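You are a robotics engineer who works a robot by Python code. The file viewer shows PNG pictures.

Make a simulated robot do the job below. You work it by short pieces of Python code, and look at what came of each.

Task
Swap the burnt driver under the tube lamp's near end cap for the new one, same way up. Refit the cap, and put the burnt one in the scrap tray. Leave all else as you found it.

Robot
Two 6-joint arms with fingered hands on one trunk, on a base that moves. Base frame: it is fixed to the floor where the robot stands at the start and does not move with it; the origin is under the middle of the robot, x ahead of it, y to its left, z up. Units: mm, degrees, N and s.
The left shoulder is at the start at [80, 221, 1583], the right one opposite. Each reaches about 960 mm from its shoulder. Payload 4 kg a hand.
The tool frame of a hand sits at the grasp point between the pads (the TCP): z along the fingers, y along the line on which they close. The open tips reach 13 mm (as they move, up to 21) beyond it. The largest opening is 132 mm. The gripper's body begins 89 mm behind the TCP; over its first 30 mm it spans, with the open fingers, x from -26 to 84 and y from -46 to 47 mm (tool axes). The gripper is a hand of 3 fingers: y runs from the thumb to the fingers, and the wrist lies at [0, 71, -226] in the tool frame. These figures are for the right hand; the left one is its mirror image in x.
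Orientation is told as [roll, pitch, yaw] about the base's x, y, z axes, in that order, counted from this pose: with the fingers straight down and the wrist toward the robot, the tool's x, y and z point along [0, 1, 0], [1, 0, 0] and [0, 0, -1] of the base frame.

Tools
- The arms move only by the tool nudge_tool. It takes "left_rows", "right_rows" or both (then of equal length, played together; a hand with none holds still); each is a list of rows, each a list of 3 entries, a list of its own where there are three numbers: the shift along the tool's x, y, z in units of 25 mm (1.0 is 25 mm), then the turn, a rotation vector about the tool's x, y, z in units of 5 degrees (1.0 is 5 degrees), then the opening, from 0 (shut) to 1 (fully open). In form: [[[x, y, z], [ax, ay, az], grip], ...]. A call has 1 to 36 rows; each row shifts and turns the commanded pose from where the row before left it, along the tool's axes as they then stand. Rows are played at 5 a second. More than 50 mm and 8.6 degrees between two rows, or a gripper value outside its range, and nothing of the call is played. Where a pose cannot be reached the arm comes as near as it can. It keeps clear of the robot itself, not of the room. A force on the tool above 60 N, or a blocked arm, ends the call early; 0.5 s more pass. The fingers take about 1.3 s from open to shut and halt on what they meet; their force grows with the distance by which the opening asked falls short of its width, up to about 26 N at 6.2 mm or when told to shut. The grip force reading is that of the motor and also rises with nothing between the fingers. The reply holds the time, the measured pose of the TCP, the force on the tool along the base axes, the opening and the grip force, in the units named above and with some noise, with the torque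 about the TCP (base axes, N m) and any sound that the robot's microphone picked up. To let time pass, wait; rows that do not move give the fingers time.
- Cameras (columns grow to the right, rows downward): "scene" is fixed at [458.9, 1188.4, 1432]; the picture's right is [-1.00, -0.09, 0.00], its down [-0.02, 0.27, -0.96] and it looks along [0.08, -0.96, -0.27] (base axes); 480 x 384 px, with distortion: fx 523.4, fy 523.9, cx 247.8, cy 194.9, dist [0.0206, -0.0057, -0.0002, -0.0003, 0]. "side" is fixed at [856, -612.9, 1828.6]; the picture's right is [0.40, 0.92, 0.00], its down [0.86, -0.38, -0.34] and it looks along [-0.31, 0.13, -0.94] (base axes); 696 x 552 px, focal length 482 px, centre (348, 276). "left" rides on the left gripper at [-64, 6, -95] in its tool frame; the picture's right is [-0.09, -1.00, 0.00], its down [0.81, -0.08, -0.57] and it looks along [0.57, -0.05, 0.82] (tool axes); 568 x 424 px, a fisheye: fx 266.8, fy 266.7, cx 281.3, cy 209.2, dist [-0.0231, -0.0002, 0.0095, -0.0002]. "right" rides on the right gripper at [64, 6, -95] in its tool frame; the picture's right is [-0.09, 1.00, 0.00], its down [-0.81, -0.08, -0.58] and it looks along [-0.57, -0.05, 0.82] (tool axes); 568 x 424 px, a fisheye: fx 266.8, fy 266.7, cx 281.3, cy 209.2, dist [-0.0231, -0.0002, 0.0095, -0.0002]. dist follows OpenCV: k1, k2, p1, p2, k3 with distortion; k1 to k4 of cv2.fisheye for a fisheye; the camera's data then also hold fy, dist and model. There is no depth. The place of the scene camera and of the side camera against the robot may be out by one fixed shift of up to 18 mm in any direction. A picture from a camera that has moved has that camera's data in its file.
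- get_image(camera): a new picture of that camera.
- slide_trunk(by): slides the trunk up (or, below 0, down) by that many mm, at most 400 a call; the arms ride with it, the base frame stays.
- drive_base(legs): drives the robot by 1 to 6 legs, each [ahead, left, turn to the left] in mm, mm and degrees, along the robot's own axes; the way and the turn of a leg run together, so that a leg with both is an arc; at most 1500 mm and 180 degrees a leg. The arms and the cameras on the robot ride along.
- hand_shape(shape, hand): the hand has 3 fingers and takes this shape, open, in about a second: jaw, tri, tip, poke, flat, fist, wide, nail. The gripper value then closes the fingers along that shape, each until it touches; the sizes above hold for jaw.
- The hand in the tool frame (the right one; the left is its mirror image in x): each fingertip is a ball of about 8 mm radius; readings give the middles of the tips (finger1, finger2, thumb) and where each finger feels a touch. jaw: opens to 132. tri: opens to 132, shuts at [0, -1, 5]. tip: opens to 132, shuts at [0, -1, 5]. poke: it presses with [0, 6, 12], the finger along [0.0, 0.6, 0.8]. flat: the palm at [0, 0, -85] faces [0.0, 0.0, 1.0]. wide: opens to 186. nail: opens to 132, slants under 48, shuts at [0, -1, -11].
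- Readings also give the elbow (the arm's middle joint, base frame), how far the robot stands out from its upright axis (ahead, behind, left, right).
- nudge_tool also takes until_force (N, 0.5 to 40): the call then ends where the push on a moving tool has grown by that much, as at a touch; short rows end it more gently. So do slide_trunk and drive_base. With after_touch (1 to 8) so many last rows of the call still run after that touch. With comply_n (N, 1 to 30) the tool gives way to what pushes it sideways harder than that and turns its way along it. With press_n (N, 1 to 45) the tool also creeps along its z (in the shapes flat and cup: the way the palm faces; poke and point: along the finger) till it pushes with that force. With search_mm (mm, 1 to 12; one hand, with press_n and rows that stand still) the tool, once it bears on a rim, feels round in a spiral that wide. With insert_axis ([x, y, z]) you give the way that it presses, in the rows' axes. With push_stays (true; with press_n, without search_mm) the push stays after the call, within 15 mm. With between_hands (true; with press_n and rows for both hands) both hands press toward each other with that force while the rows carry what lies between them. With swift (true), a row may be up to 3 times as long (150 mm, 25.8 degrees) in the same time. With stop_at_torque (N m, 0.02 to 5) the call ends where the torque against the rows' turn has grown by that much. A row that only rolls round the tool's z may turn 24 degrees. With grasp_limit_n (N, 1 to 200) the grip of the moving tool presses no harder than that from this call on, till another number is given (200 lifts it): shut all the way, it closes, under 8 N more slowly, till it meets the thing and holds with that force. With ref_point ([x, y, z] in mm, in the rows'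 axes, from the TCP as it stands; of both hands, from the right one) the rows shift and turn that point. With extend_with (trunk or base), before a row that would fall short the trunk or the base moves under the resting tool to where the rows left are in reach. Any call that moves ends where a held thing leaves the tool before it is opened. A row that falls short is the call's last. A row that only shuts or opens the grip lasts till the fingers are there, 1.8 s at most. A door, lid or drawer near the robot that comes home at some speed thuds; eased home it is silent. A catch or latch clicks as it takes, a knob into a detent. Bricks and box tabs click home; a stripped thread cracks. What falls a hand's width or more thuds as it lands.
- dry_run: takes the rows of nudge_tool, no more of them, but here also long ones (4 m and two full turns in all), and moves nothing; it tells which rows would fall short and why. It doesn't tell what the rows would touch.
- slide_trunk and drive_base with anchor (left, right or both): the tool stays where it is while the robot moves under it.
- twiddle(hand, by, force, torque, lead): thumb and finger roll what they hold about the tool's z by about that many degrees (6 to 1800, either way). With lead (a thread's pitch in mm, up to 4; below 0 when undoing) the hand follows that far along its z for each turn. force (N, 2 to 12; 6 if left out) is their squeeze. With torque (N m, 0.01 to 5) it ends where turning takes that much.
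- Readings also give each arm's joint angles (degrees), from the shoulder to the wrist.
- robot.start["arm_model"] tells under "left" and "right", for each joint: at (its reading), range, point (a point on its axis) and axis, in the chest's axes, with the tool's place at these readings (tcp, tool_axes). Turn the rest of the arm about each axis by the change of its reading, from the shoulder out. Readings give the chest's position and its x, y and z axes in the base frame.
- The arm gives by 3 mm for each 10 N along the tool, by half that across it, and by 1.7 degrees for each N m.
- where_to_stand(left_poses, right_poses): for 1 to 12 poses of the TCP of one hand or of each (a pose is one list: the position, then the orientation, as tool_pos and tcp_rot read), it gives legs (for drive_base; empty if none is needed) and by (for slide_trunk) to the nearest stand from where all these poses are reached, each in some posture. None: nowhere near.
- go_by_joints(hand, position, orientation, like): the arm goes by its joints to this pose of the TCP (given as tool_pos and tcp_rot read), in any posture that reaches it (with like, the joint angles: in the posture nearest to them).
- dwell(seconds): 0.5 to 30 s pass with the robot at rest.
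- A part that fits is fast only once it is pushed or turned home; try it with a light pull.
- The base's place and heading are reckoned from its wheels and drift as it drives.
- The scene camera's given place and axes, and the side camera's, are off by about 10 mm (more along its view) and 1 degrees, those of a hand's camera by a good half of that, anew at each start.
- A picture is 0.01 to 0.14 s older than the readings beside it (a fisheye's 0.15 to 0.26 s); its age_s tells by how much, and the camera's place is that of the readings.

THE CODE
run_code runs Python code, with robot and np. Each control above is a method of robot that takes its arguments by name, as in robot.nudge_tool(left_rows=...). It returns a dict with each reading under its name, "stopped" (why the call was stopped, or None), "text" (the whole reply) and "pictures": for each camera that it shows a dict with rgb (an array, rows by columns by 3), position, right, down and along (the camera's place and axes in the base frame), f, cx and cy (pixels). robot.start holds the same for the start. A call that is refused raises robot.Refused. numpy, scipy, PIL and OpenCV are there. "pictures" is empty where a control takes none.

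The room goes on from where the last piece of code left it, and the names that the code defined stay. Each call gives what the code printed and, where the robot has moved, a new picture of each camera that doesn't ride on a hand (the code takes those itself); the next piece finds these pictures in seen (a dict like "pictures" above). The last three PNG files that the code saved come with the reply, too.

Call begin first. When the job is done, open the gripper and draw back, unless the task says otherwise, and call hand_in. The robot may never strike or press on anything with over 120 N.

Request:
begin()

```text
The code runs in /workdir/runs/start0.
t: 0.0
left_tool_pos: [603.3, -10.6, 1011.6]
left_tcp_rot: [0.2, 0.0, 0.0]
left_ft_force: [0.3, -0.5, 0.2]
left_wrist_torque: [0.02, 0.03, 0.0]
left_grip_width: 131.7
left_gripper_force: 0.0
left_shape: jaw
left_fingertips: [[-12.3, 73.9, 4.5], [11.9, 73.5, 4.9], [0.8, -74.6, 3.6]]
left_joint angles: [-21.3, 55.4, 0.0, 13.1, 14.1, -105.9, 20.6]
left_elbow: [386.7, 101.1, 1402.7]
right_tool_pos: [214.7, -625.6, 945.7]
right_tcp_rot: [0.1, 0.1, -0.1]
right_ft_force: [1.7, 0.7, 0.0]
right_wrist_torque: [0.02, 0.01, -0.03]
right_grip_width: 131.6
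right_gripper_force: 0.1
right_shape: jaw
right_fingertips: [[11.9, 74.1, 5.1], [-11.7, 74.4, 5.4], [-0.5, -74.6, 3.7]]
right_joint angles: [63.2, 11.2, 0.0, 76.9, -36.4, -105.2, -67.6]
right_elbow: [131.3, -320.1, 1222.8]
trunk travel left (down, up): [-835.0, 5.0]
robot x, y, heading: [-0.2, -0.2, 0.2]
stands out: [737.0, 290.0, 311.0, 676.0]
chest position: [4.0, -1.5, 1583.1]
chest axes: [[1.0, 0.0, -0.0025], [0.0, 1.0, 0.0016], [0.0025, -0.0016, 1.0]]
at 0 s; pictures: scene, side
```

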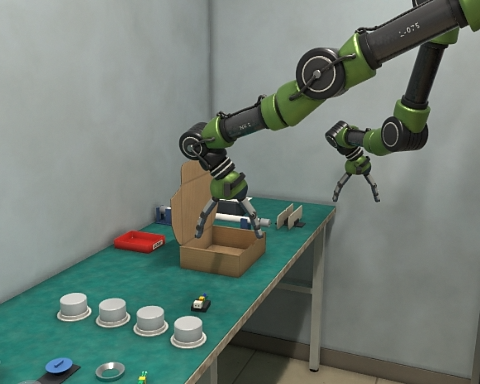

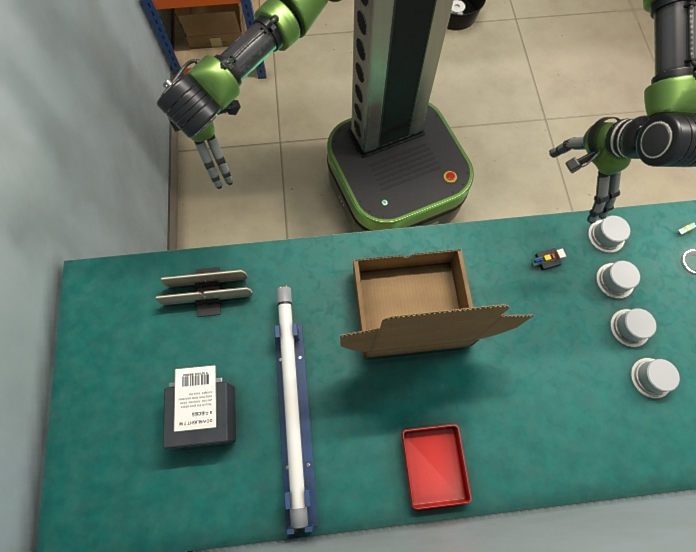

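```python
import cv2, json
from PIL import Image
print(robot.start.keys())
for k,v in robot.start['pictures'].items():
    print(k,{a:b for a,b in v.items() if a!='rgb'})
print(robot.start['arm_model'])
def save(rgb,name,crop=None,s=1):
    im=rgb
    if crop is not None:
        x0,y0,x1,y1=crop; im=im[y0:y1,x0:x1]
    if s!=1: im=cv2.resize(im,None,fx=s,fy=s,interpolation=cv2.INTER_CUBIC)
    Image.fromarray(im).save(name)
save(robot.start['pictures']['side']['rgb'],'a.png',(130,220,600,552),3)
r=robot.get_image(camera='left'); print(r.keys())
pl=r['pictures']['left']; print({a:b for a,b in pl.items() if a!='rgb'})
save(pl['rgb'],'b.png',None,2)
r=robot.get_image(camera='right'); pr=r['pictures']['right']
save(pr['rgb'],'c.png',None,2)
```

```text
dict_keys(['stopped', 'text', 't', 'left_tool_pos', 'left_tcp_rot', 'left_ft_force', 'left_wrist_torque', 'left_grip_width', 'left_gripper_force', 'left_shape', 'left_fingertips', 'left_joint angles', 'left_elbow', 'right_tool_pos', 'right_tcp_rot', 'right_ft_force', 'right_wrist_torque', 'right_grip_width', 'right_gripper_force', 'right_shape', 'right_fingertips', 'right_joint angles', 'right_elbow', 'trunk travel left (down, up)', 'robot x, y, heading', 'stands out', 'chest position', 'chest axes', 'pictures', 'arm_model'])
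scene {'position': array([ 458.9, 1188.4, 1432. ]), 'right': array([-0.9964, -0.0852,  0.    ]), 'down': array([-0.0234,  0.2736, -0.9616]), 'along': array([ 0.082 , -0.9581, -0.2746]), 'f': 523.4, 'cx': 247.8, 'cy': 194.9, 'fy': 523.9, 'dist': array([ 0.0206, -0.0057, -0.0002, -0.0003,  0.    ]), 'model': 'radial', 'age_s': 0.074}
right {'position': array([ 219.4, -560.3, 1040.8]), 'right': array([ 0.9956, -0.0941, -0.    ]), 'down': array([-0.077 , -0.8147,  0.5747]), 'along': array([-0.054 , -0.5722, -0.8184]), 'f': 266.8, 'cx': 281.3, 'cy': 209.2, 'fy': 266.7, 'dist': array([-0.0231, -0.0002,  0.0095, -0.0002]), 'model': 'fisheye', 'age_s': 0.193}
left {'position': array([ 608.8,  -75.2, 1107. ]), 'right': array([-0.9957, -0.0927,  0.0017]), 'down': array([-0.0748,  0.8137,  0.5766]), 'along': array([-0.0548,  0.5739, -0.8171]), 'f': 266.8, 'cx': 281.3, 'cy': 209.2, 'fy': 266.7, 'dist': array([-0.0231, -0.0002,  0.0095, -0.0002]), 'model': 'fisheye', 'age_s': 0.193}
side {'position': array([ 856. , -612.9, 1828.6]), 'right': array([0.4008, 0.9162, 0.    ]), 'down': array([ 0.863 , -0.3776, -0.3357]), 'along': array([-0.3076,  0.1346, -0.942 ]), 'f': 481.7, 'cx': 348.0, 'cy': 276.0, 'age_s': 0.108}
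{'left': {'at': [-21.34, 55.42, 0.0, 13.05, 14.05, -105.94, 20.59], 'range': [[-107.0, 107.0], [-66.0, 124.0], [0.0, 0.0], [2.0, 147.0], [-164.0, 164.0], [-115.0, 115.0], [-172.0, 172.0]], 'point': [[75.8, 223.6, 103.6], [76.0, 223.4, 0.0], [162.4, 189.6, -63.6], [384.1, 102.9, -180.6], [466.2, 70.8, -255.8], [667.9, -8.1, -340.5], [623.1, -8.1, -394.3]], 'axis': [[-0.0025, 0.0016, 1.0], [-0.3639, -0.9314, 0.0006], [0.0, 0.0, 0.0], [-0.3639, -0.9314, 0.0006], [-0.8674, 0.3391, 0.3642], [-0.2706, -0.9356, 0.2267], [0.6398, 0.0012, 0.7686]], 'slides': [False, False, False, False, False, False, False], 'tcp': [598.1, -8.4, -566.4], 'tool_axes': [[0.0004, 1.0, -0.0018], [1.0, -0.0004, 0.0039], [0.0039, -0.0018, -1.0]]}, 'right': {'at': [63.23, 11.15, 0.0, 76.87, -36.43, -105.19, -67.6], 'range': [[-107.0, 107.0], [-66.0, 124.0], [0.0, 0.0], [2.0, 147.0], [-164.0, 164.0], [-115.0, 115.0], [-172.0, 172.0]], 'point': [[75.8, -218.1, 104.3], [76.0, -218.3, 0.7], [86.1, -237.9, -109.6], [126.4, -316.9, -359.6], [175.1, -413.4, -401.0], [279.8, -620.9, -408.4], [235.1, -621.1, -462.2]], 'axis': [[0.0025, -0.0016, -1.0], [-0.8928, -0.4504, -0.0015], [0.0, 0.0, 0.0], [-0.8928, -0.4504, -0.0015], [0.4502, -0.8924, -0.0318], [-0.7107, -0.3797, 0.5923], [-0.6397, -0.0018, -0.7686]], 'slides': [False, False, False, False, False, False, False], 'tcp': [210.0, -621.5, -634.3], 'tool_axes': [[0.0, 1.0, -0.0023], [1.0, 0.0, 0.004], [0.004, -0.0023, -1.0]]}}
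dict_keys(['stopped', 'text', 'taken', 'pictures'])
{'position': array([ 608.8,  -75.2, 1107. ]), 'right': array([-0.9957, -0.0927,  0.0017]), 'down': array([-0.0748,  0.8137,  0.5766]), 'along': array([-0.0548,  0.5739, -0.8171]), 'f': 266.8, 'cx': 281.3, 'cy': 209.2, 'fy': 266.7, 'dist': array([-0.0231, -0.0002,  0.0095, -0.0002]), 'model': 'fisheye', 'age_s': 0.193}
at 0 s; pictures: a.png, b.png, c.png
```

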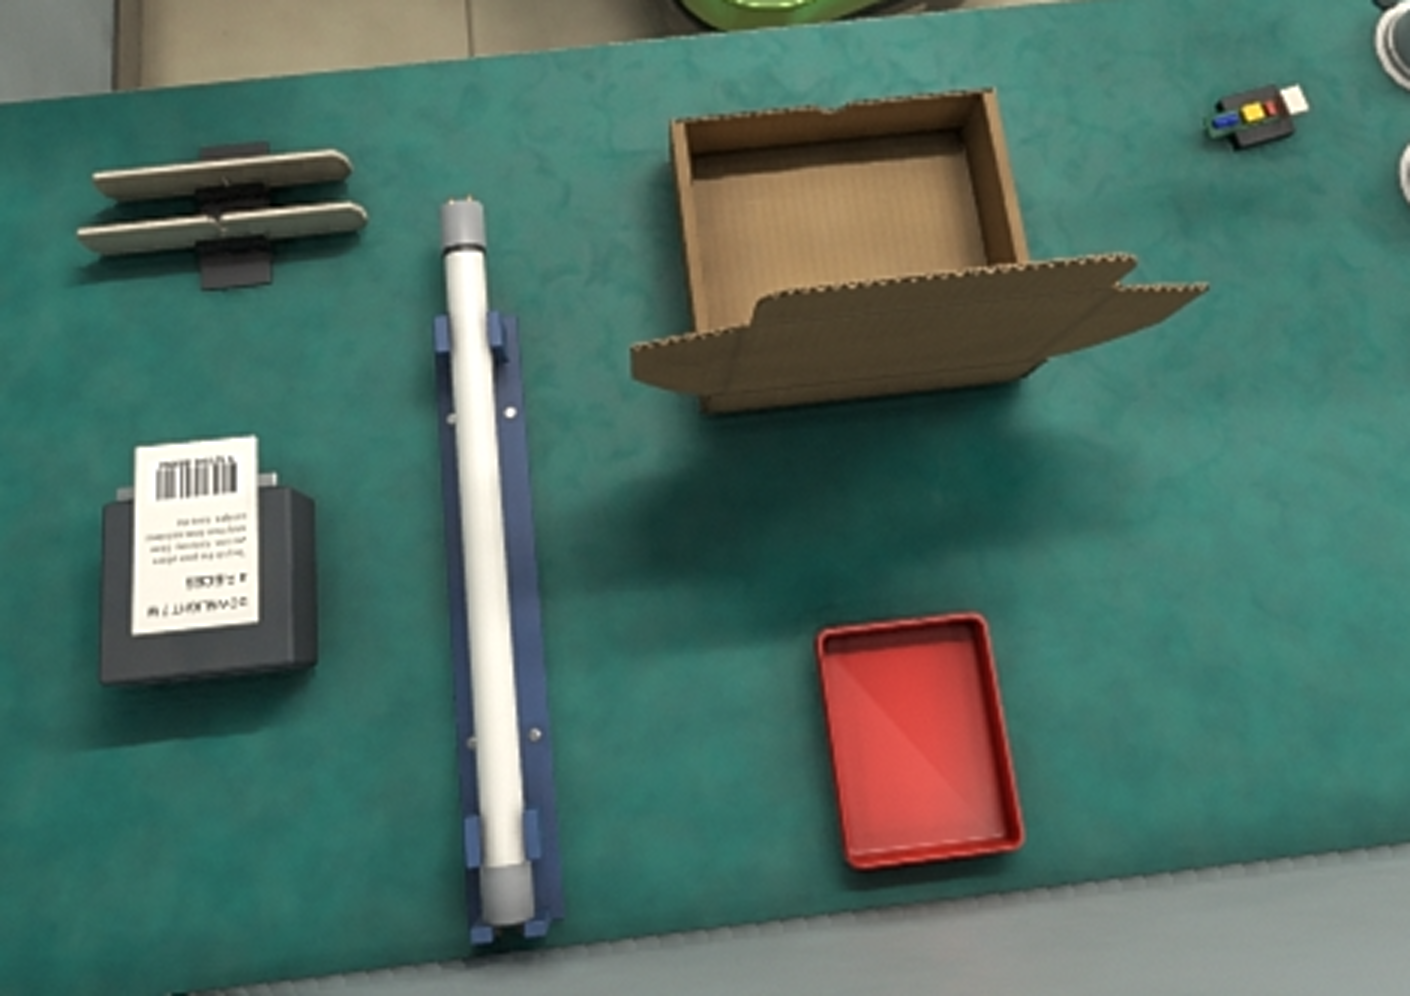

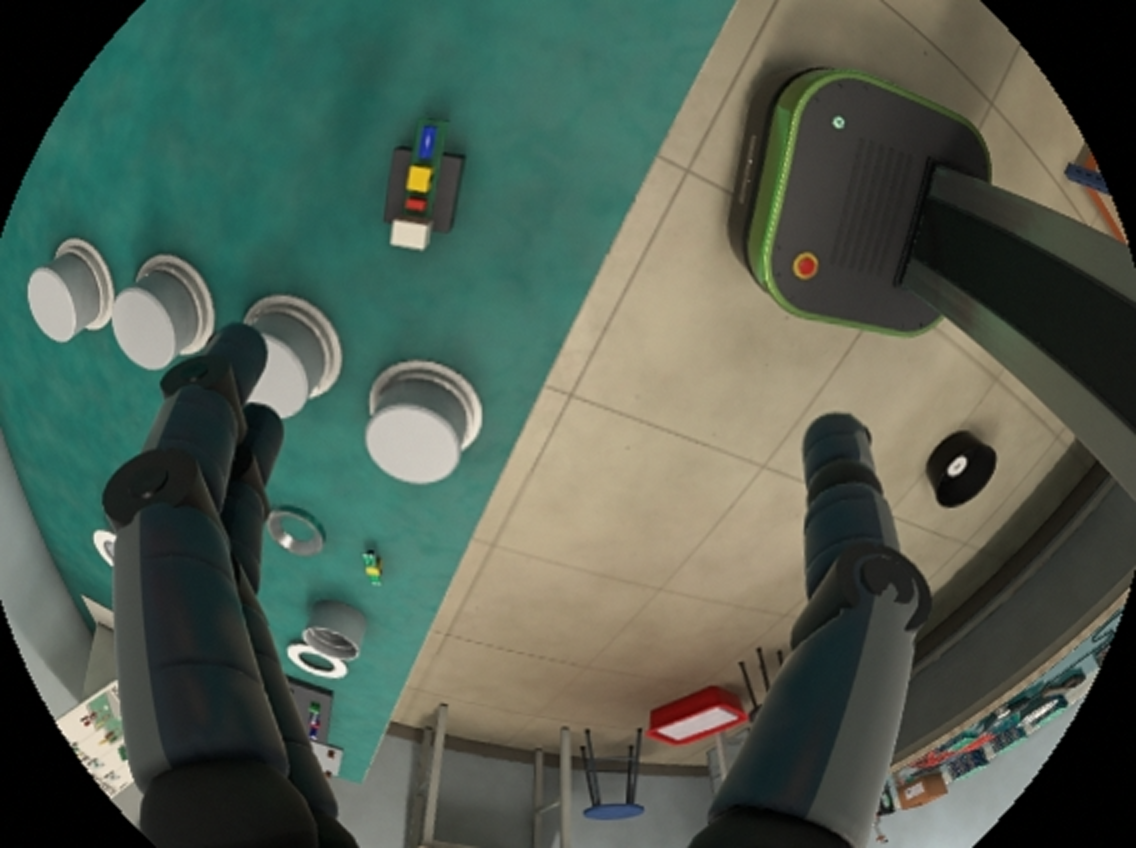

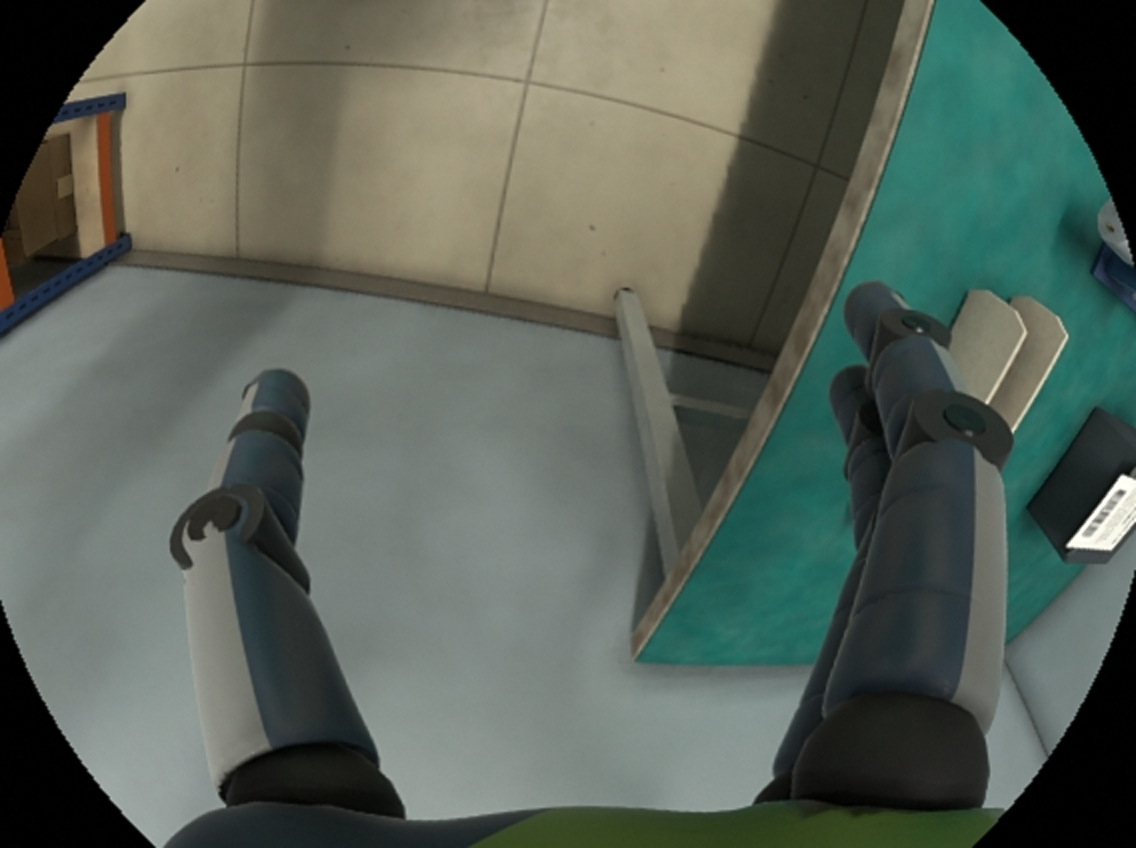

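```python
from scipy.spatial.transform import Rotation as Rot
np.set_printoptions(precision=2,suppress=True,linewidth=150)
def Kmat(p): return np.array([[p['f'],0,p['cx']],[0,p.get('fy',p['f']),p['cy']],[0,0,1.]])
def camR(p): return np.array([p['right'],p['down'],p['along']],float)
def ray(p,u,v):
    m=p.get('model')
    if m=='fisheye':
        x=(u-p['cx'])/p['f']; y=(v-p['cy'])/p['fy']; td=np.hypot(x,y); k=p['dist']; t=td
        for _ in range(20):
            f=t*(1+k[0]*t**2+k[1]*t**4+k[2]*t**6+k[3]*t**8)-td
            df=1+3*k[0]*t**2+5*k[1]*t**4+7*k[2]*t**6+9*k[3]*t**8
            t-=f/df
        d=np.array([np.sin(t)*x/max(td,1e-9),np.sin(t)*y/max(td,1e-9),np.cos(t)])
    elif m=='radial':
        q=cv2.undistortPoints(np.array([[[u,v]]],float),Kmat(p),np.array(p['dist']))[0,0]; d=np.array([q[0],q[1],1])
    else:
        d=np.array([(u-p['cx'])/p['f'],(v-p['cy'])/p['f'],1])
    d=camR(p).T@d
    return np.array(p['position'],float),d/np.linalg.norm(d)
def proj(p,P):
    P=np.atleast_2d(np.array(P,float)); c=(P-p['position'])@camR(p).T
    m=p.get('model')
    if m=='fisheye':
        r=np.hypot(c[:,0],c[:,1]); t=np.arctan2(r,c[:,2]); k=p['dist']
        td=t*(1+k[0]*t**2+k[1]*t**4+k[2]*t**6+k[3]*t**8)
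        o=np.c_[p['cx']+p['f']*td*c[:,0]/np.maximum(r,1e-9),p['cy']+p['fy']*td*c[:,1]/np.maximum(r,1e-9)]
    elif m=='radial':
        o=cv2.projectPoints(c,np.zeros(3),np.zeros(3),Kmat(p),np.array(p['dist']))[0][:,0]
    else:
        o=np.c_[p['cx']+p['f']*c[:,0]/c[:,2],p['cy']+p['f']*c[:,1]/c[:,2]]
    return o if len(o)>1 else o[0]
def tri(*obs):
    A=np.zeros((3,3));b=np.zeros(3); R=[ray(*o) for o in obs]
    for o,d in R:
        M=np.eye(3)-np.outer(d,d);A+=M;b+=M@o
    P=np.linalg.solve(A,b)
    return P,np.array([np.linalg.norm(np.cross(P-o,d)) for o,d in R])
def onz(p,u,v,z):
    o,d=ray(p,u,v); return o+d*(z-o[2])/d[2]
S0=robot.start['pictures']['side']; C0=robot.start['pictures']['scene']
save(C0['rgb'],'a.png',(90,150,340,330),5)
print('driver yellow',tri((S0,547.7,257.3),(pl,210,89.5),(C0,201,298)))
print('driver white',tri((S0,561.3,253.3),(pl,205.5,117),(C0,198,303)))
print('table corner',tri((S0,64,261),(pr,318,331),(C0,336,207)))
for z in (800,820,840): print(z,onz(S0,64,261,z),onz(S0,696,200,z),onz(S0,284,287,z+45),onz(S0,299,527,z+45),onz(S0,436,467,z))
```

```text
driver yellow (array([677.  , -25.57, 807.14]), array([14.46,  7.7 ,  7.32]))
driver white (array([680.59,   6.75, 809.93]), array([13.7 ,  8.61,  5.95]))
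table corner (array([  241.04, -1052.16,   768.29]), array([29.69, 10.15, 29.68]))
800 [  225.76 -1047.74   800.  ] [677.59 377.57 800.  ] [ 502.67 -608.5   845.  ] [ 945.22 -749.71  845.  ] [ 959.15 -467.23  800.  ]
820 [  238.01 -1039.29   820.  ] [681.06 358.31 820.  ] [ 509.85 -608.59  865.  ] [ 943.41 -746.93  865.  ] [ 957.14 -470.06  820.  ]
840 [  250.27 -1030.83   840.  ] [684.53 339.05 840.  ] [ 517.03 -608.68  885.  ] [ 941.59 -744.15  885.  ] [ 955.14 -472.9   840.  ]
at 0 s; pictures: a.png
```

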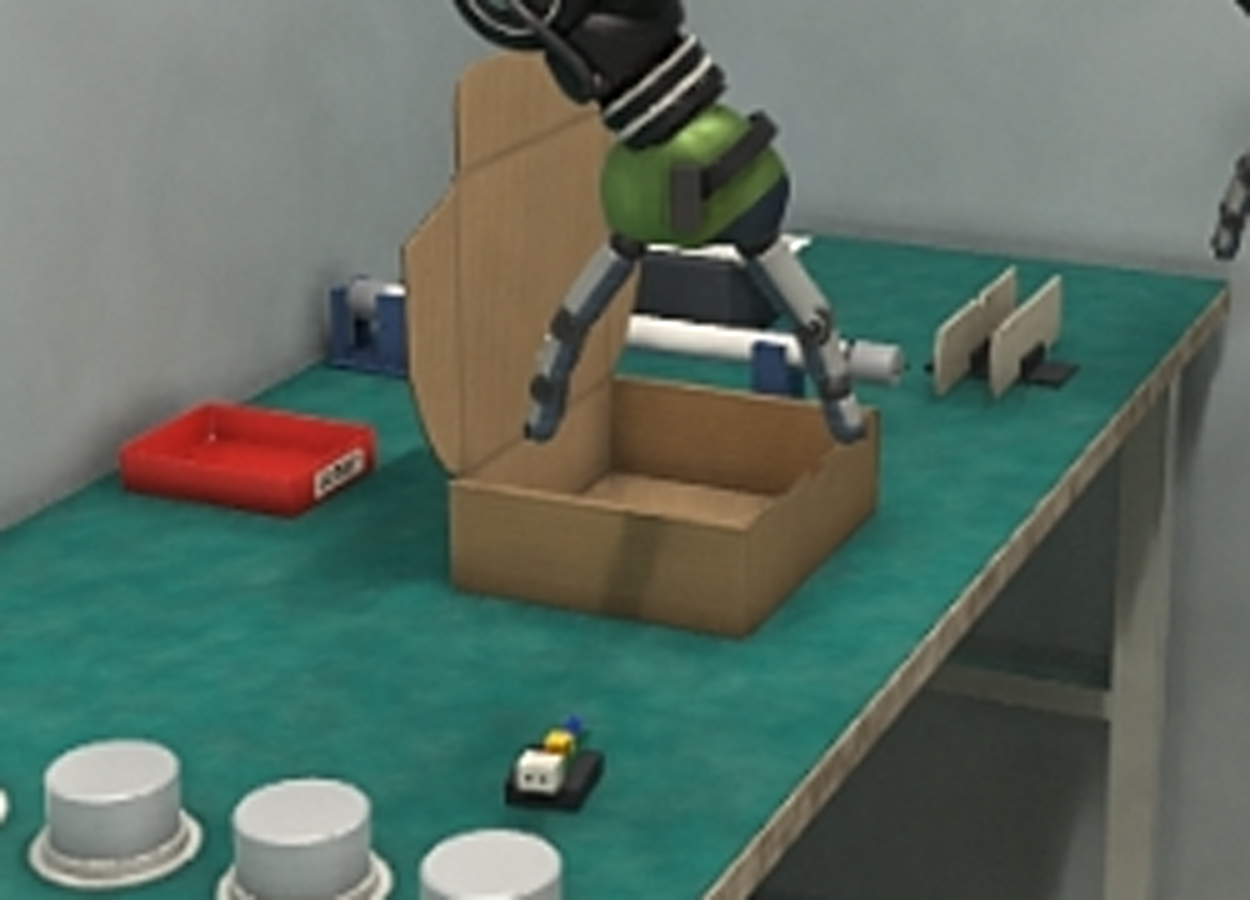

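```python
import time
from scipy.optimize import least_squares
R0=np.array([[0,1,0],[1,0,0],[0,0,-1.]]).T
def rpy2R(r): return Rot.from_euler('xyz',r,degrees=True).as_matrix()@R0
def R2rpy(R): return Rot.from_matrix(R@R0.T).as_euler('xyz',degrees=True)
ST={'last':robot.start}
def upd(r):
    if 'right_tool_pos' in r: ST['last']=r
    return r
def pose(h,r=None):
    r=r or ST['last']; return np.array(r[h+'_tool_pos'],float),rpy2R(r[h+'_tcp_rot'])
AM=robot.start['arm_model']
def fk(h,q,pts=False):
    m=AM[h]; R=np.eye(3); t=np.zeros(3); P=[]
    for i in range(7):
        p=np.array(m['point'][i]); P.append(R@p+t)
        if i==2: continue
        a=np.array(m['axis'][i]); a=a/np.linalg.norm(a)
        Ri=Rot.from_rotvec(a*np.radians(q[i]-m['at'][i])).as_matrix()
        t=t+R@(p-Ri@p); R=R@Ri
    T=R@np.array(m['tcp'])+t; RT=R@np.array(m['tool_axes']).T
    return (T,RT,np.array(P)) if pts else (T,RT)
def chest(r=None):
    r=r or ST['last']; return np.array(r['chest position'],float),np.array(r['chest axes'],float).T
def ik(h,P,R,ch=None,q0=None,n=1):
    c,Rc=ch if ch is not None else chest()
    Pl=Rc.T@(np.array(P)-c); Rl=Rc.T@R
    rg=np.array(AM[h]['range']); idx=[0,1,3,4,5,6]
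    def res(x):
        q=np.zeros(7);q[idx]=x;T,RT=fk(h,q)
        return np.r_[T-Pl,200*Rot.from_matrix(RT@Rl.T).as_rotvec()]
    out=[]; rng=np.random.default_rng(0)
    for k in range(n):
        x0=np.array(q0 if q0 is not None else ST['last'][h+'_joint angles'],float)[idx] if k==0 else rng.uniform(rg[idx,0],rg[idx,1])
        x0=np.clip(x0,rg[idx,0]+.1,rg[idx,1]-.1)
        s=least_squares(res,x0,bounds=(rg[idx,0],rg[idx,1]),max_nfev=60)
        q=np.zeros(7);q[idx]=s.x;e=np.linalg.norm(s.fun)
        if n==1: return q,e
        if e<2 and not any(np.abs(q-o).max()<3 for o in out): out.append(q)
    return out
HD=-17.6
def setframe(hd):
    global HD,U,V,Z,TF
    HD=hd;a=np.radians(hd);U=np.array([np.cos(a),np.sin(a),0]);V=np.array([-np.sin(a),np.cos(a),0]);Z=np.array([0,0,1.]);TF=np.array([U,V,Z]).T
setframe(HD)
def W(u,v,z): return TF@np.array([u,v,z],float)
def T_(P): return TF.T@np.array(P,float)
def down(yaw): return rpy2R([0,0,HD+yaw])
def mkrows(p0,Ra,p1,Rb,g,step=25,ang=6,nmin=1):
    rv=Rot.from_matrix(Ra.T@Rb).as_rotvec()
    n=int(max(nmin,np.ceil(np.linalg.norm(p1-p0)/step),np.ceil(np.degrees(np.linalg.norm(rv))/ang)))
    rows=[];R=Ra.copy();dR=Rot.from_rotvec(rv/n).as_matrix()
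    for i in range(n):
        rows.append([list(map(float,R.T@(p1-p0)/n/25)),list(map(float,np.degrees(rv)/n/5)),float(g)]);R=R@dR
    return rows
GR={'left':1.0,'right':1.0}
def show(h,r=None):
    r=r or ST['last'];p,R=pose(h,r)
    print(h,'t',r['t'],'uvz',T_(p),'rpy',np.array(r[h+'_tcp_rot']),'F(uvz)',T_(r[h+'_ft_force']),'Tq',T_(r[h+'_wrist_torque']),'w',r[h+'_grip_width'],'gf',r[h+'_gripper_force'],'q',np.array(r[h+'_joint angles']),'STOP:',r['stopped'])
def move(h,P=None,R=None,g=None,step=25,ang=6,quiet=False,**kw):
    p0,Ra=pose(h)
    P=p0 if P is None else np.array(P,float); R=Ra if R is None else R
    if g is not None: GR[h]=g
    rows=mkrows(p0,Ra,P,R,GR[h],step,ang)
    while rows:
        r=upd(robot.nudge_tool(**{h+'_rows':rows[:36]},**kw)); rows=rows[36:]
        if r['stopped']: break
    if not quiet: show(h)
    return r
def snap(c):
    r=robot.get_image(camera=c); p=r['pictures'][c]
    if c in('left','right'): p['tcp']=pose(c)
    return p
for h in('left','right'):
    T,RT=fk(h,ST['last'][h+'_joint angles']);c,Rc=chest();print(c+Rc@T,pose(h)[0])
def Rax(x,z):
    x=np.array(x,float);z=np.array(z,float);z=z/np.linalg.norm(z);x=x-z*(x@z);x/=np.linalg.norm(x);return np.array([x,np.cross(z,x),z]).T
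ch=(W(80,-250,1400),TF)
t0=time.time()
for name,h,P,R in [('R cap down+90','right',W(651,-431,835),down(90)),('R cap down-90','right',W(651,-431,835),down(-90)),('R axial','right',W(651,-431,835),Rax(Z,U)),
   ('L cap down-90','left',W(651,-431,835),down(-90)),('L cap down+90','left',W(651,-431,835),down(90)),('L axial','left',W(651,-431,835),Rax(-Z,U)),
   ('L drv 0','left',W(651,200,810),down(0)),('L drv 180','left',W(651,200,810),down(180))]:
    print(name,[q.round(0).tolist() for q in ik(h,P,R,ch,n=8)])
print(time.time()-t0)
```

```text
[ 601.06   -8.91 1015.18] [ 603.3  -10.6 1011.6]
[ 213.03 -622.45  947.78] [ 214.7 -625.6  945.7]
R cap down+90 [[-12.0, 20.0, 0.0, 77.0, -40.0, -103.0, -85.0], [-12.0, 20.0, 0.0, 77.0, 140.0, 103.0, 95.0]]
R cap down-90 [[4.0, 18.0, 0.0, 79.0, 40.0, -98.0, 92.0], [4.0, 18.0, 0.0, 79.0, -140.0, 98.0, -88.0]]
R axial [[7.0, -8.0, 0.0, 71.0, 113.0, -53.0, -35.0], [7.0, -8.0, 0.0, 71.0, -67.0, 53.0, 145.0]]
L cap down-90 []
L cap down+90 [[-34.0, 38.0, 0.0, 48.0, 36.0, -65.0, 114.0], [-34.0, 37.0, 0.0, 48.0, -144.0, 65.0, -66.0]]
L axial [[-51.0, 21.0, 0.0, 33.0, 19.0, 37.0, 75.0], [-51.0, 21.0, 0.0, 33.0, -161.0, -37.0, -105.0]]
L drv 0 [[22.0, 44.0, 0.0, 32.0, -15.0, -113.0, -23.0]]
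L drv 180 [[28.0, 15.0, 0.0, 79.0, 21.0, -59.0, 147.0], [28.0, 15.0, 0.0, 79.0, -159.0, 59.0, -33.0]]
4.307967662811279
at 0 s; pictures: none, as the robot has not moved
```

```python
r=upd(robot.slide_trunk(by=-150,anchor='both')); print(r['text'])
p0,Ra=pose('right')
rows=mkrows(p0,Ra,W(560,-431,960),down(90),1.0)
d=robot.dry_run(right_rows=rows); print(d['text'])
```

```text
t: 1.2
left_tool_pos: [603.0, -10.6, 1011.9]
left_tcp_rot: [0.2, 0.0, 0.0]
left_ft_force: [0.3, 0.2, -0.5]
left_wrist_torque: [0.01, -0.02, 0.0]
left_grip_width: 131.7
left_gripper_force: 0.1
left_shape: jaw
left_fingertips: [[-12.3, 73.9, 4.5], [11.9, 73.5, 4.9], [0.8, -74.6, 3.6]]
left_joint angles: [-21.4, 49.1, 0.0, 28.6, 14.9, -115.0, 23.1]
left_elbow: [367.5, 111.0, 1351.2]
left hand out of reach, approached as far as the arm can: row 1
right_tool_pos: [214.7, -625.8, 945.8]
right_tcp_rot: [0.1, 0.1, -0.1]
right_ft_force: [0.3, 0.7, -0.2]
right_wrist_torque: [0.02, -0.01, 0.03]
right_grip_width: 131.6
right_gripper_force: 0.1
right_shape: jaw
right_fingertips: [[11.9, 74.1, 5.1], [-11.7, 74.4, 5.4], [-0.5, -74.6, 3.7]]
right_joint angles: [63.2, 10.9, 0.0, 79.8, -36.9, -107.4, -69.3]
right_elbow: [131.2, -320.8, 1204.1]
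trunk travel left (down, up): [-818.0, 22.0]
robot x, y, heading: [-0.2, -0.2, 0.2]
stands out: [738.0, 290.0, 311.0, 675.0]
chest position: [2.5, -2.9, 1566.2]
chest axes: [[1.0, 0.0, -0.0025], [0.0, 1.0, 0.0016], [0.0025, -0.0016, 1.0]]
every row is in reach
right fingertips at the last pose, as now bent (base frame): [[413.0, -503.0, 955.0], [436.0, -511.0, 955.0], [380.0, -649.0, 957.0]]
at 1 s; pictures: scene, side
```

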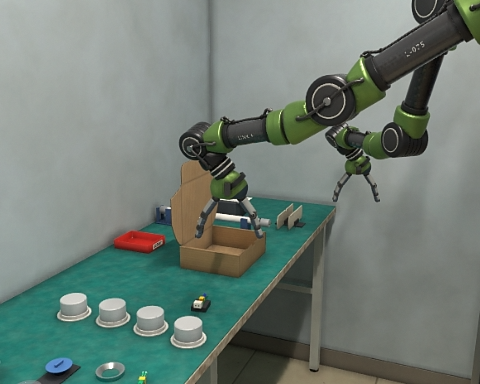

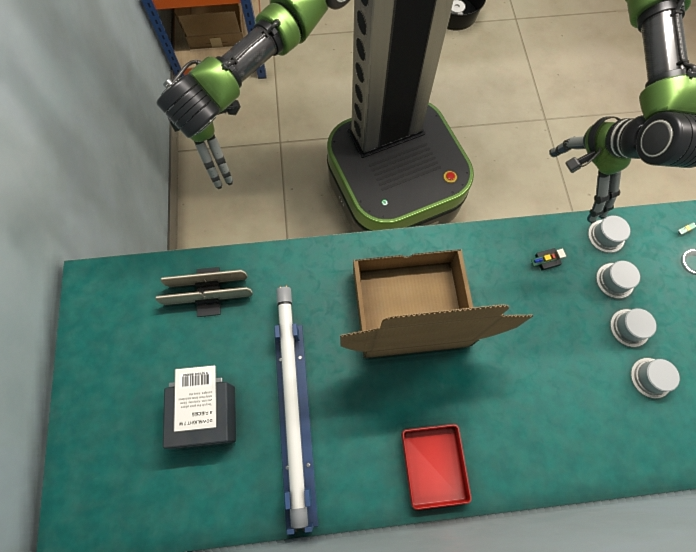

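```python
r=move('right',W(560,-431,960),down(90))
robot.dwell(seconds=0.5)
R1=snap('right'); save(R1['rgb'],'a.png',None,2)
print(r['chest position'])
```

```text
right t 5.0 uvz [ 557.16 -429.22  959.4 ] rpy [ 0.  -0.2 72.3] F(uvz) [0.17 0.47 0.5 ] Tq [0.04 0.01 0.02] w 131.6 gf 0.1 q [  40.3    9.9    0.    83.7  -37.   -78.4 -109.9] STOP: None
[5.1, -2.1, 1568.0]
at 6 s; pictures: scene, side, a.png
```

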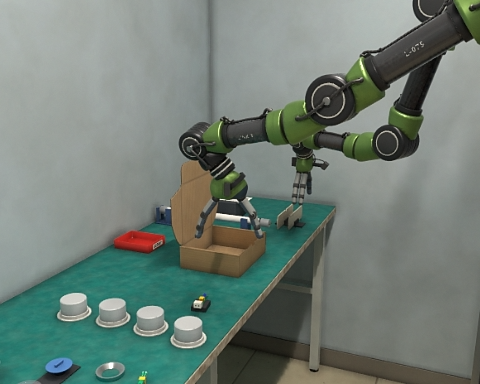

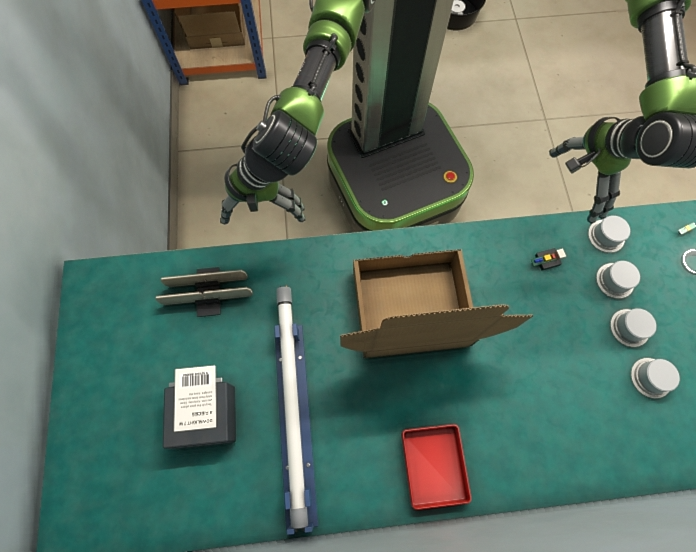

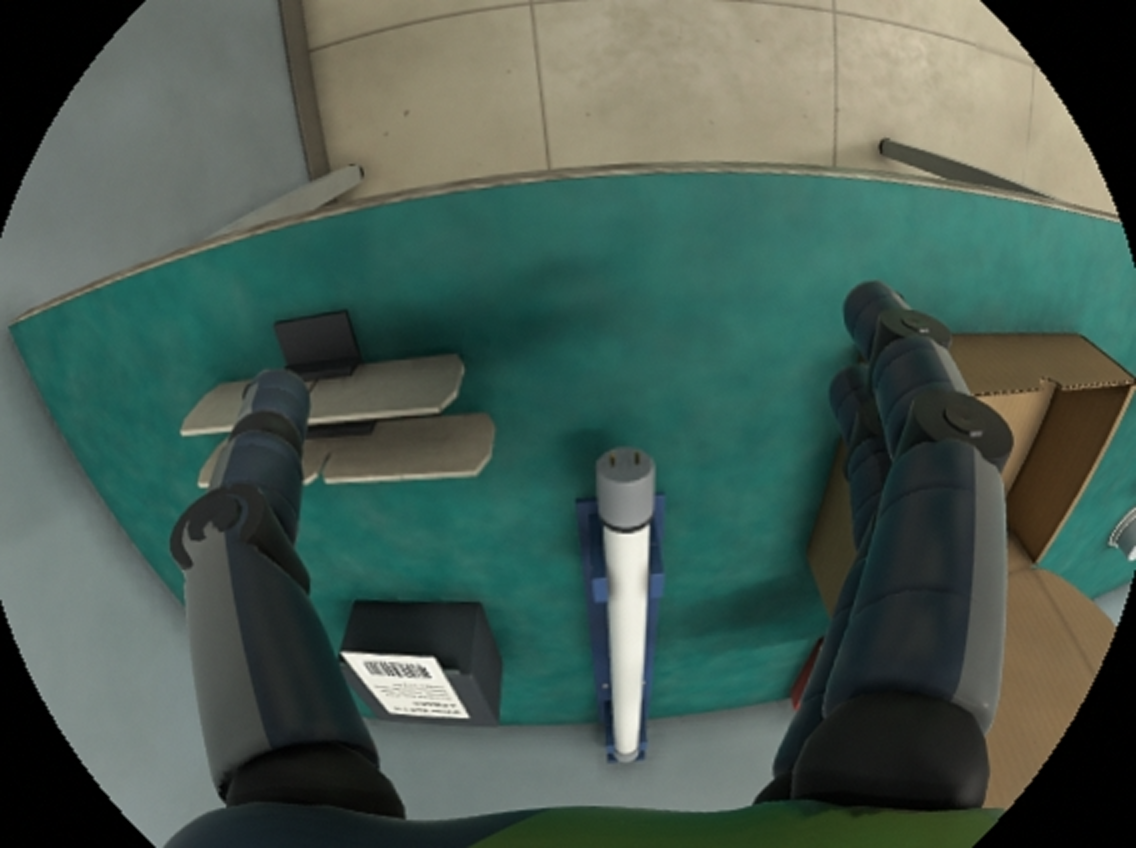

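```python
upd(robot.dwell(seconds=0.5)); show('right'); show('left')
qL=ST['last']['left_joint angles'];qR=ST['last']['right_joint angles']
for b in [(120,-200,1500),(120,-200,1400),(150,-200,1450),(170,-170,1450),(170,-220,1400)]:
    ch=(W(*b),TF);print(b)
    for name,h,P,R,q0 in [('R cap down+90','right',W(661,-421,835),down(90),qR),('R axial','right',W(661,-421,835),Rax(Z,U),[7,-8,0,71,-67,53,145]),
       ('L cap down+90','left',W(661,-421,835),down(90),[-34,38,0,48,36,-65,114]),('L drv 0','left',W(651,200,810),down(0),qL),('L drv hi','left',W(651,200,920),down(0),qL),
       ('L tray','left',W(1040,-155,830),down(90),[-20,50,0,30,36,-65,114])]:
        q,e=ik(h,P,R,ch,q0);print('  ',name,q.round(0),round(e,1))
```

```text
right t 6.0 uvz [ 557.04 -429.16  959.4 ] rpy [ 0.  -0.2 72.3] F(uvz) [ 0.12 -0.38  0.1 ] Tq [-0.03  0.01 -0.01] w 131.6 gf 0.0 q [  40.3    9.9    0.    83.7  -37.   -78.4 -109.9] STOP: None
left t 6.0 uvz [ 578.1   172.16 1011.6 ] rpy [0.2 0.  0. ] F(uvz) [0.1  0.66 0.2 ] Tq [ 0.01 -0.02  0.02] w 131.7 gf 0.1 q [ -21.4   49.2    0.    28.5   14.9 -114.9   23.1] STOP: None
(120, -200, 1500)
   R cap down+90 [ -8.  15.   0.  66. -39. -89. -78.] 0.0
   R axial [ 17.   6.   0.  31. -62.  71. 122.] 0.0
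   L cap down+90 [-39.  47.   0.  12.  49. -40.  95.] 15.5
   L drv 0 [ 19.  44.   0.  12. -12. -94. -15.] 1.5
   L drv hi [  19.   46.    0.   23.  -13. -115.  -20.] 39.7
   L tray [ -9.  52.   0.  12.  53. -41.  63.] 185.5
(120, -200, 1400)
   R cap down+90 [  -8.   14.    0.   85.  -40. -102.  -89.] 0.0
   R axial [ 17. -11.   0.  74. -73.  61. 148.] 0.0
   L cap down+90 [-39.  37.   0.  48.  34. -62. 119.] 0.0
   L drv 0 [  19.   43.    0.   29.  -13. -115.  -20.] 34.5
   L drv hi [  19.   64.    0.    2.  -13. -115.  -21.] 73.9
   L tray [ -9.  58.   0.  12.  48. -48.  71.] 145.0
(150, -200, 1450)
   R cap down+90 [ -9.   9.   0.  83. -40. -97. -84.] 0.0
   R axial [ 19. -10.   0.  62. -70.  66. 138.] 0.0
   L cap down+90 [-41.  35.   0.  44.  36. -56. 116.] 0.0
   L drv 0 [  20.   27.    0.   52.  -14. -115.  -22.] 13.4
   L drv hi [  20.   59.    0.    2.  -13. -115.  -19.] 71.6
   L tray [ -9.  55.   0.  12.  50. -46.  69.] 142.5
(170, -170, 1450)
   R cap down+90 [ -5.   5.   0.  88. -40. -96. -88.] 0.0
   R axial [ 29. -11.   0.  63. -76.  73. 140.] 0.0
   L cap down+90 [-44.  36.   0.  41.  35. -53. 119.] 0.0
   L drv 0 [  18.   19.    0.   62.  -13. -115.  -21.] 28.1
   L drv hi [  17.   58.    0.    2.  -12. -115.  -18.] 88.6
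   L tray [-11.  54.   0.  12.  50. -46.  71.] 132.3
(170, -220, 1400)
   R cap down+90 [ -12.    7.    0.   94.  -41. -106.  -88.] 0.0
   R axial [ 16. -19.   0.  80. -72.  60. 146.] 0.0
   L cap down+90 [-40.  26.   0.  66.  32. -68. 125.] 0.0
   L drv 0 [  23.   44.    0.   24.  -16. -115.  -24.] 58.1
   L drv hi [  23.   62.    0.    2.  -16. -115.  -26.] 100.1
   L tray [ -7.  58.   0.  12.  46. -52.  73.] 107.8
at 6 s; pictures: scene, side
```

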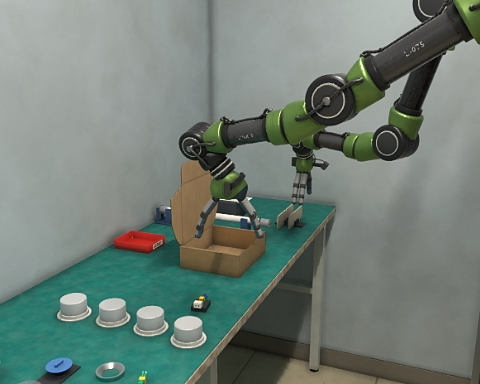

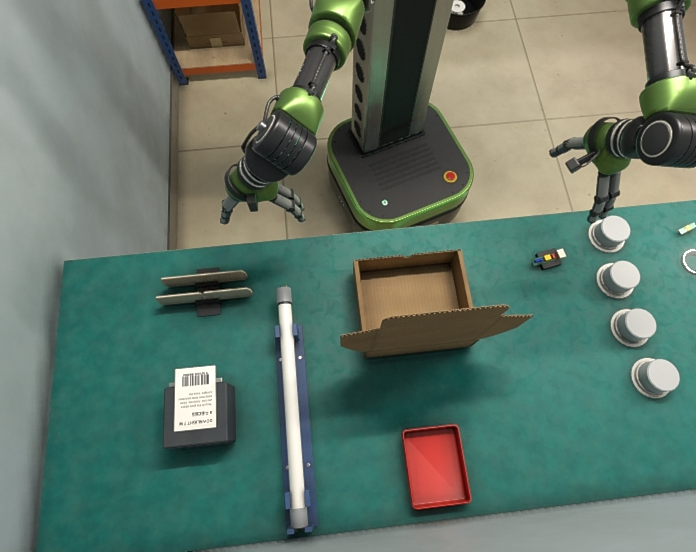

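```python
def settle(t=0.5): return upd(robot.dwell(seconds=t))
def goto(h,P=None,R=None,g=None,**kw):
    # move and correct the remaining error once
    r=move(h,P,R,g,quiet=True,**kw)
    if r['stopped']: show(h); return r
    settle(); show(h); return r
def chk(h,P,R):
    p0,Ra=pose(h); rows=mkrows(p0,Ra,np.array(P,float),R,GR[h],50,8)
    d=robot.dry_run(**{h+'_rows':rows[:36]}); ok='every row is in reach' in d['text']
    if not ok: print(d['text'])
    return ok
LV=[]
for P,R in [(W(620,200,920),down(20)),(W(620,190,890),down(50)),(W(610,190,890),down(90))]:
    if chk('left',P,R):
        goto('left',P,R); LV.append(snap('left'))
for i,p in enumerate(LV): save(p['rgb'],'abc'[i]+'.png',None,2)
```

```text
left hand would fall short: row 1, 2, 3 (row 1: the arm is stretched; short by 24.0 mm and 1.0 degrees; no clear posture reaches the last pose from here; it does with the base 450.0 mm ahead and 0.0 to the left; with extend_with the robot looks for a place from which the rows are in reach)
left fingertips at the last pose, as now bent (base frame): [[723.0, -6.0, 918.0], [722.0, 18.0, 918.0], [574.0, 0.0, 919.0]]
left hand would fall short: row 1, 2, 3, 4, 5 (row 1: the arm is stretched; short by 12.0 mm and 3.0 degrees; the last pose is in reach with the trunk moved by -150.0 mm; with extend_with the robot looks for a place from which the rows are in reach)
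left fingertips at the last pose, as now bent (base frame): [[715.0, 23.0, 888.0], [702.0, 44.0, 888.0], [583.0, -46.0, 889.0]]
left hand would fall short: row 3, 4, 5, 6, 7, 8, 9, 10 (row 3: the arm is stretched; short by 14.0 mm and 7.0 degrees; the last pose is in reach with the trunk moved by -150.0 mm; with extend_with the robot looks for a place from which the rows are in reach)
left fingertips at the last pose, as now bent (base frame): [[670.0, 64.0, 887.0], [647.0, 71.0, 887.0], [614.0, -75.0, 889.0]]
at 6 s; pictures: scene, side
```

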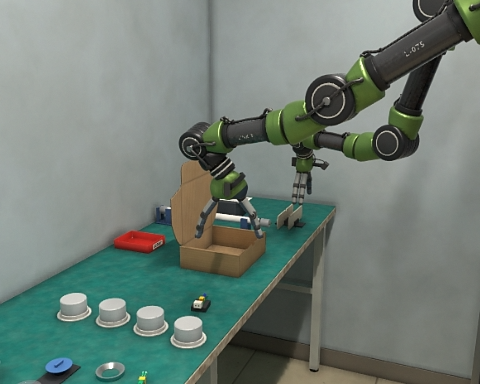

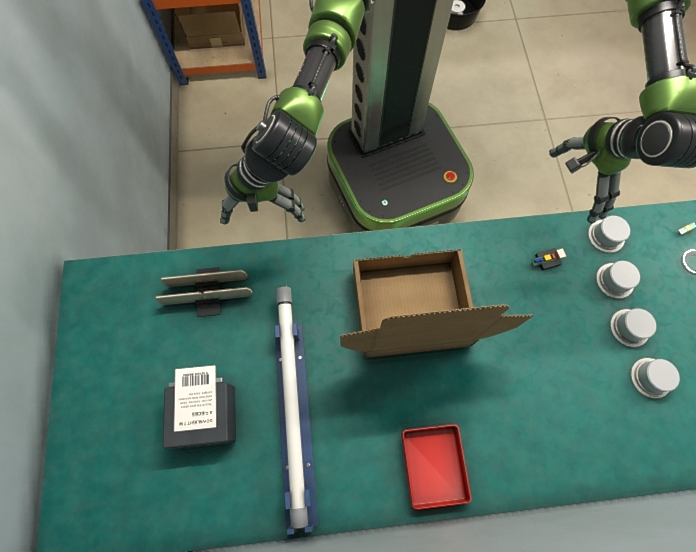

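```python
if chk('left',W(560,172,1012),down(75)):
    goto('left',W(560,172,1012),down(75))
    r=upd(robot.slide_trunk(by=-150,anchor='both')); print(r['chest position'],r['stopped']); show('left'); show('right')
```

```text
left t 10.0 uvz [ 558.61  171.12 1014.6 ] rpy [ 0.   0.1 57.4] F(uvz) [0.33 0.63 0.6 ] Tq [ 0.02 -0.03  0.  ] w 131.7 gf 0.1 q [ -17.    29.7    0.    63.5   39.4 -102.3   80. ] STOP: None
[3.9, -1.2, 1470.6] None
left t 11.9 uvz [ 558.53  172.35 1015.3 ] rpy [-0.1  0.1 57.4] F(uvz) [-0.2  -0.38  0.4 ] Tq [-0.    0.04  0.01] w 131.7 gf 0.1 q [ -16.9   31.1    0.    77.4   42.7 -113.8   90.4] STOP: None
right t 11.9 uvz [ 558.82 -428.49  962.4 ] rpy [ 0.  -0.1 72.3] F(uvz) [-0.47  0.17  0.3 ] Tq [ 0.03 -0.01 -0.02] w 131.6 gf 0.1 q [  40.4   11.3    0.    98.1  -36.1  -90.9 -119.3] STOP: None
at 12 s; pictures: scene, side
```

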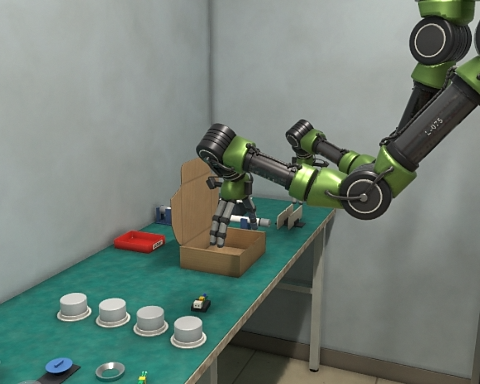

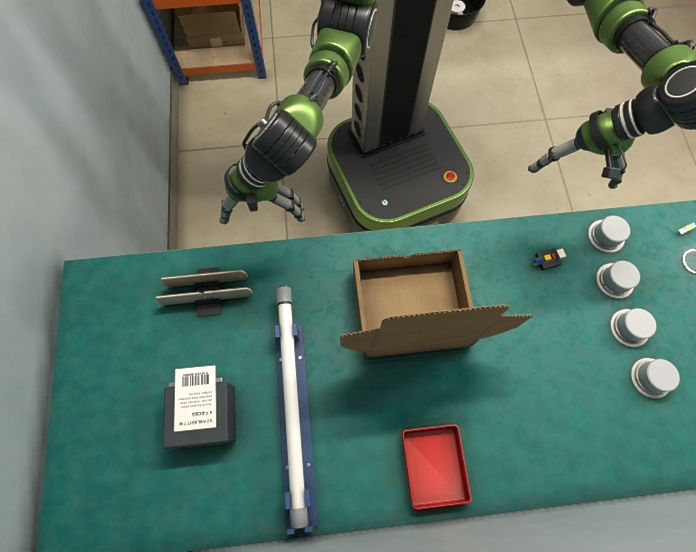

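```python
LV=[]
for P,R in [(W(620,180,900),down(90)),(W(640,180,890),down(50)),(W(640,190,880),down(20)),(W(630,200,860),down(0))]:
    if chk('left',P,R):
        goto('left',P,R); LV.append(snap('left'))
for i,p in enumerate(LV[-3:]): save(p['rgb'],'abc'[i]+'.png',None,2)
```

```text
left t 14.3 uvz [618.99 180.51 900.  ] rpy [ 0.   0.  72.3] F(uvz) [-0.76  0.07 -0.6 ] Tq [-0.    0.01  0.01] w 131.7 gf 0.0 q [-16.1  40.6   0.   41.5  40.1 -84.7  83.5] STOP: None
left hand would fall short: row 3, 4, 5 (row 3: the arm is stretched; short by 5.0 mm and 7.0 degrees; the last pose is in reach with the trunk moved by -100.0 mm; with extend_with the robot looks for a place from which the rows are in reach)
left fingertips at the last pose, as now bent (base frame): [[733.0, 7.0, 884.0], [720.0, 27.0, 884.0], [601.0, -63.0, 886.0]]
left hand would fall short: row 3, 4, 5, 6, 7, 8, 9 (row 3: the arm is stretched; short by 4.0 mm and 8.0 degrees; no clear posture reaches the last pose from here; it does with the base 600.0 mm ahead and 0.0 to the left; with extend_with the robot looks for a place from which the rows are in reach)
left fingertips at the last pose, as now bent (base frame): [[742.0, -22.0, 875.0], [741.0, 2.0, 875.0], [592.0, -16.0, 876.0]]
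left hand would fall short: row 3, 4, 5, 6, 7, 8, 9, 10, 11, 12 (row 3: the arm is stretched; short by 4.0 mm and 6.0 degrees; no clear posture reaches the last pose from here; it does with the base 600.0 mm ahead and 0.0 to the left; with extend_with the robot looks for a place from which the rows are in reach)
left fingertips at the last pose, as now bent (base frame): [[727.0, -34.0, 855.0], [735.0, -12.0, 855.0], [589.0, 22.0, 856.0]]
at 14 s; pictures: scene, side, a.png
```

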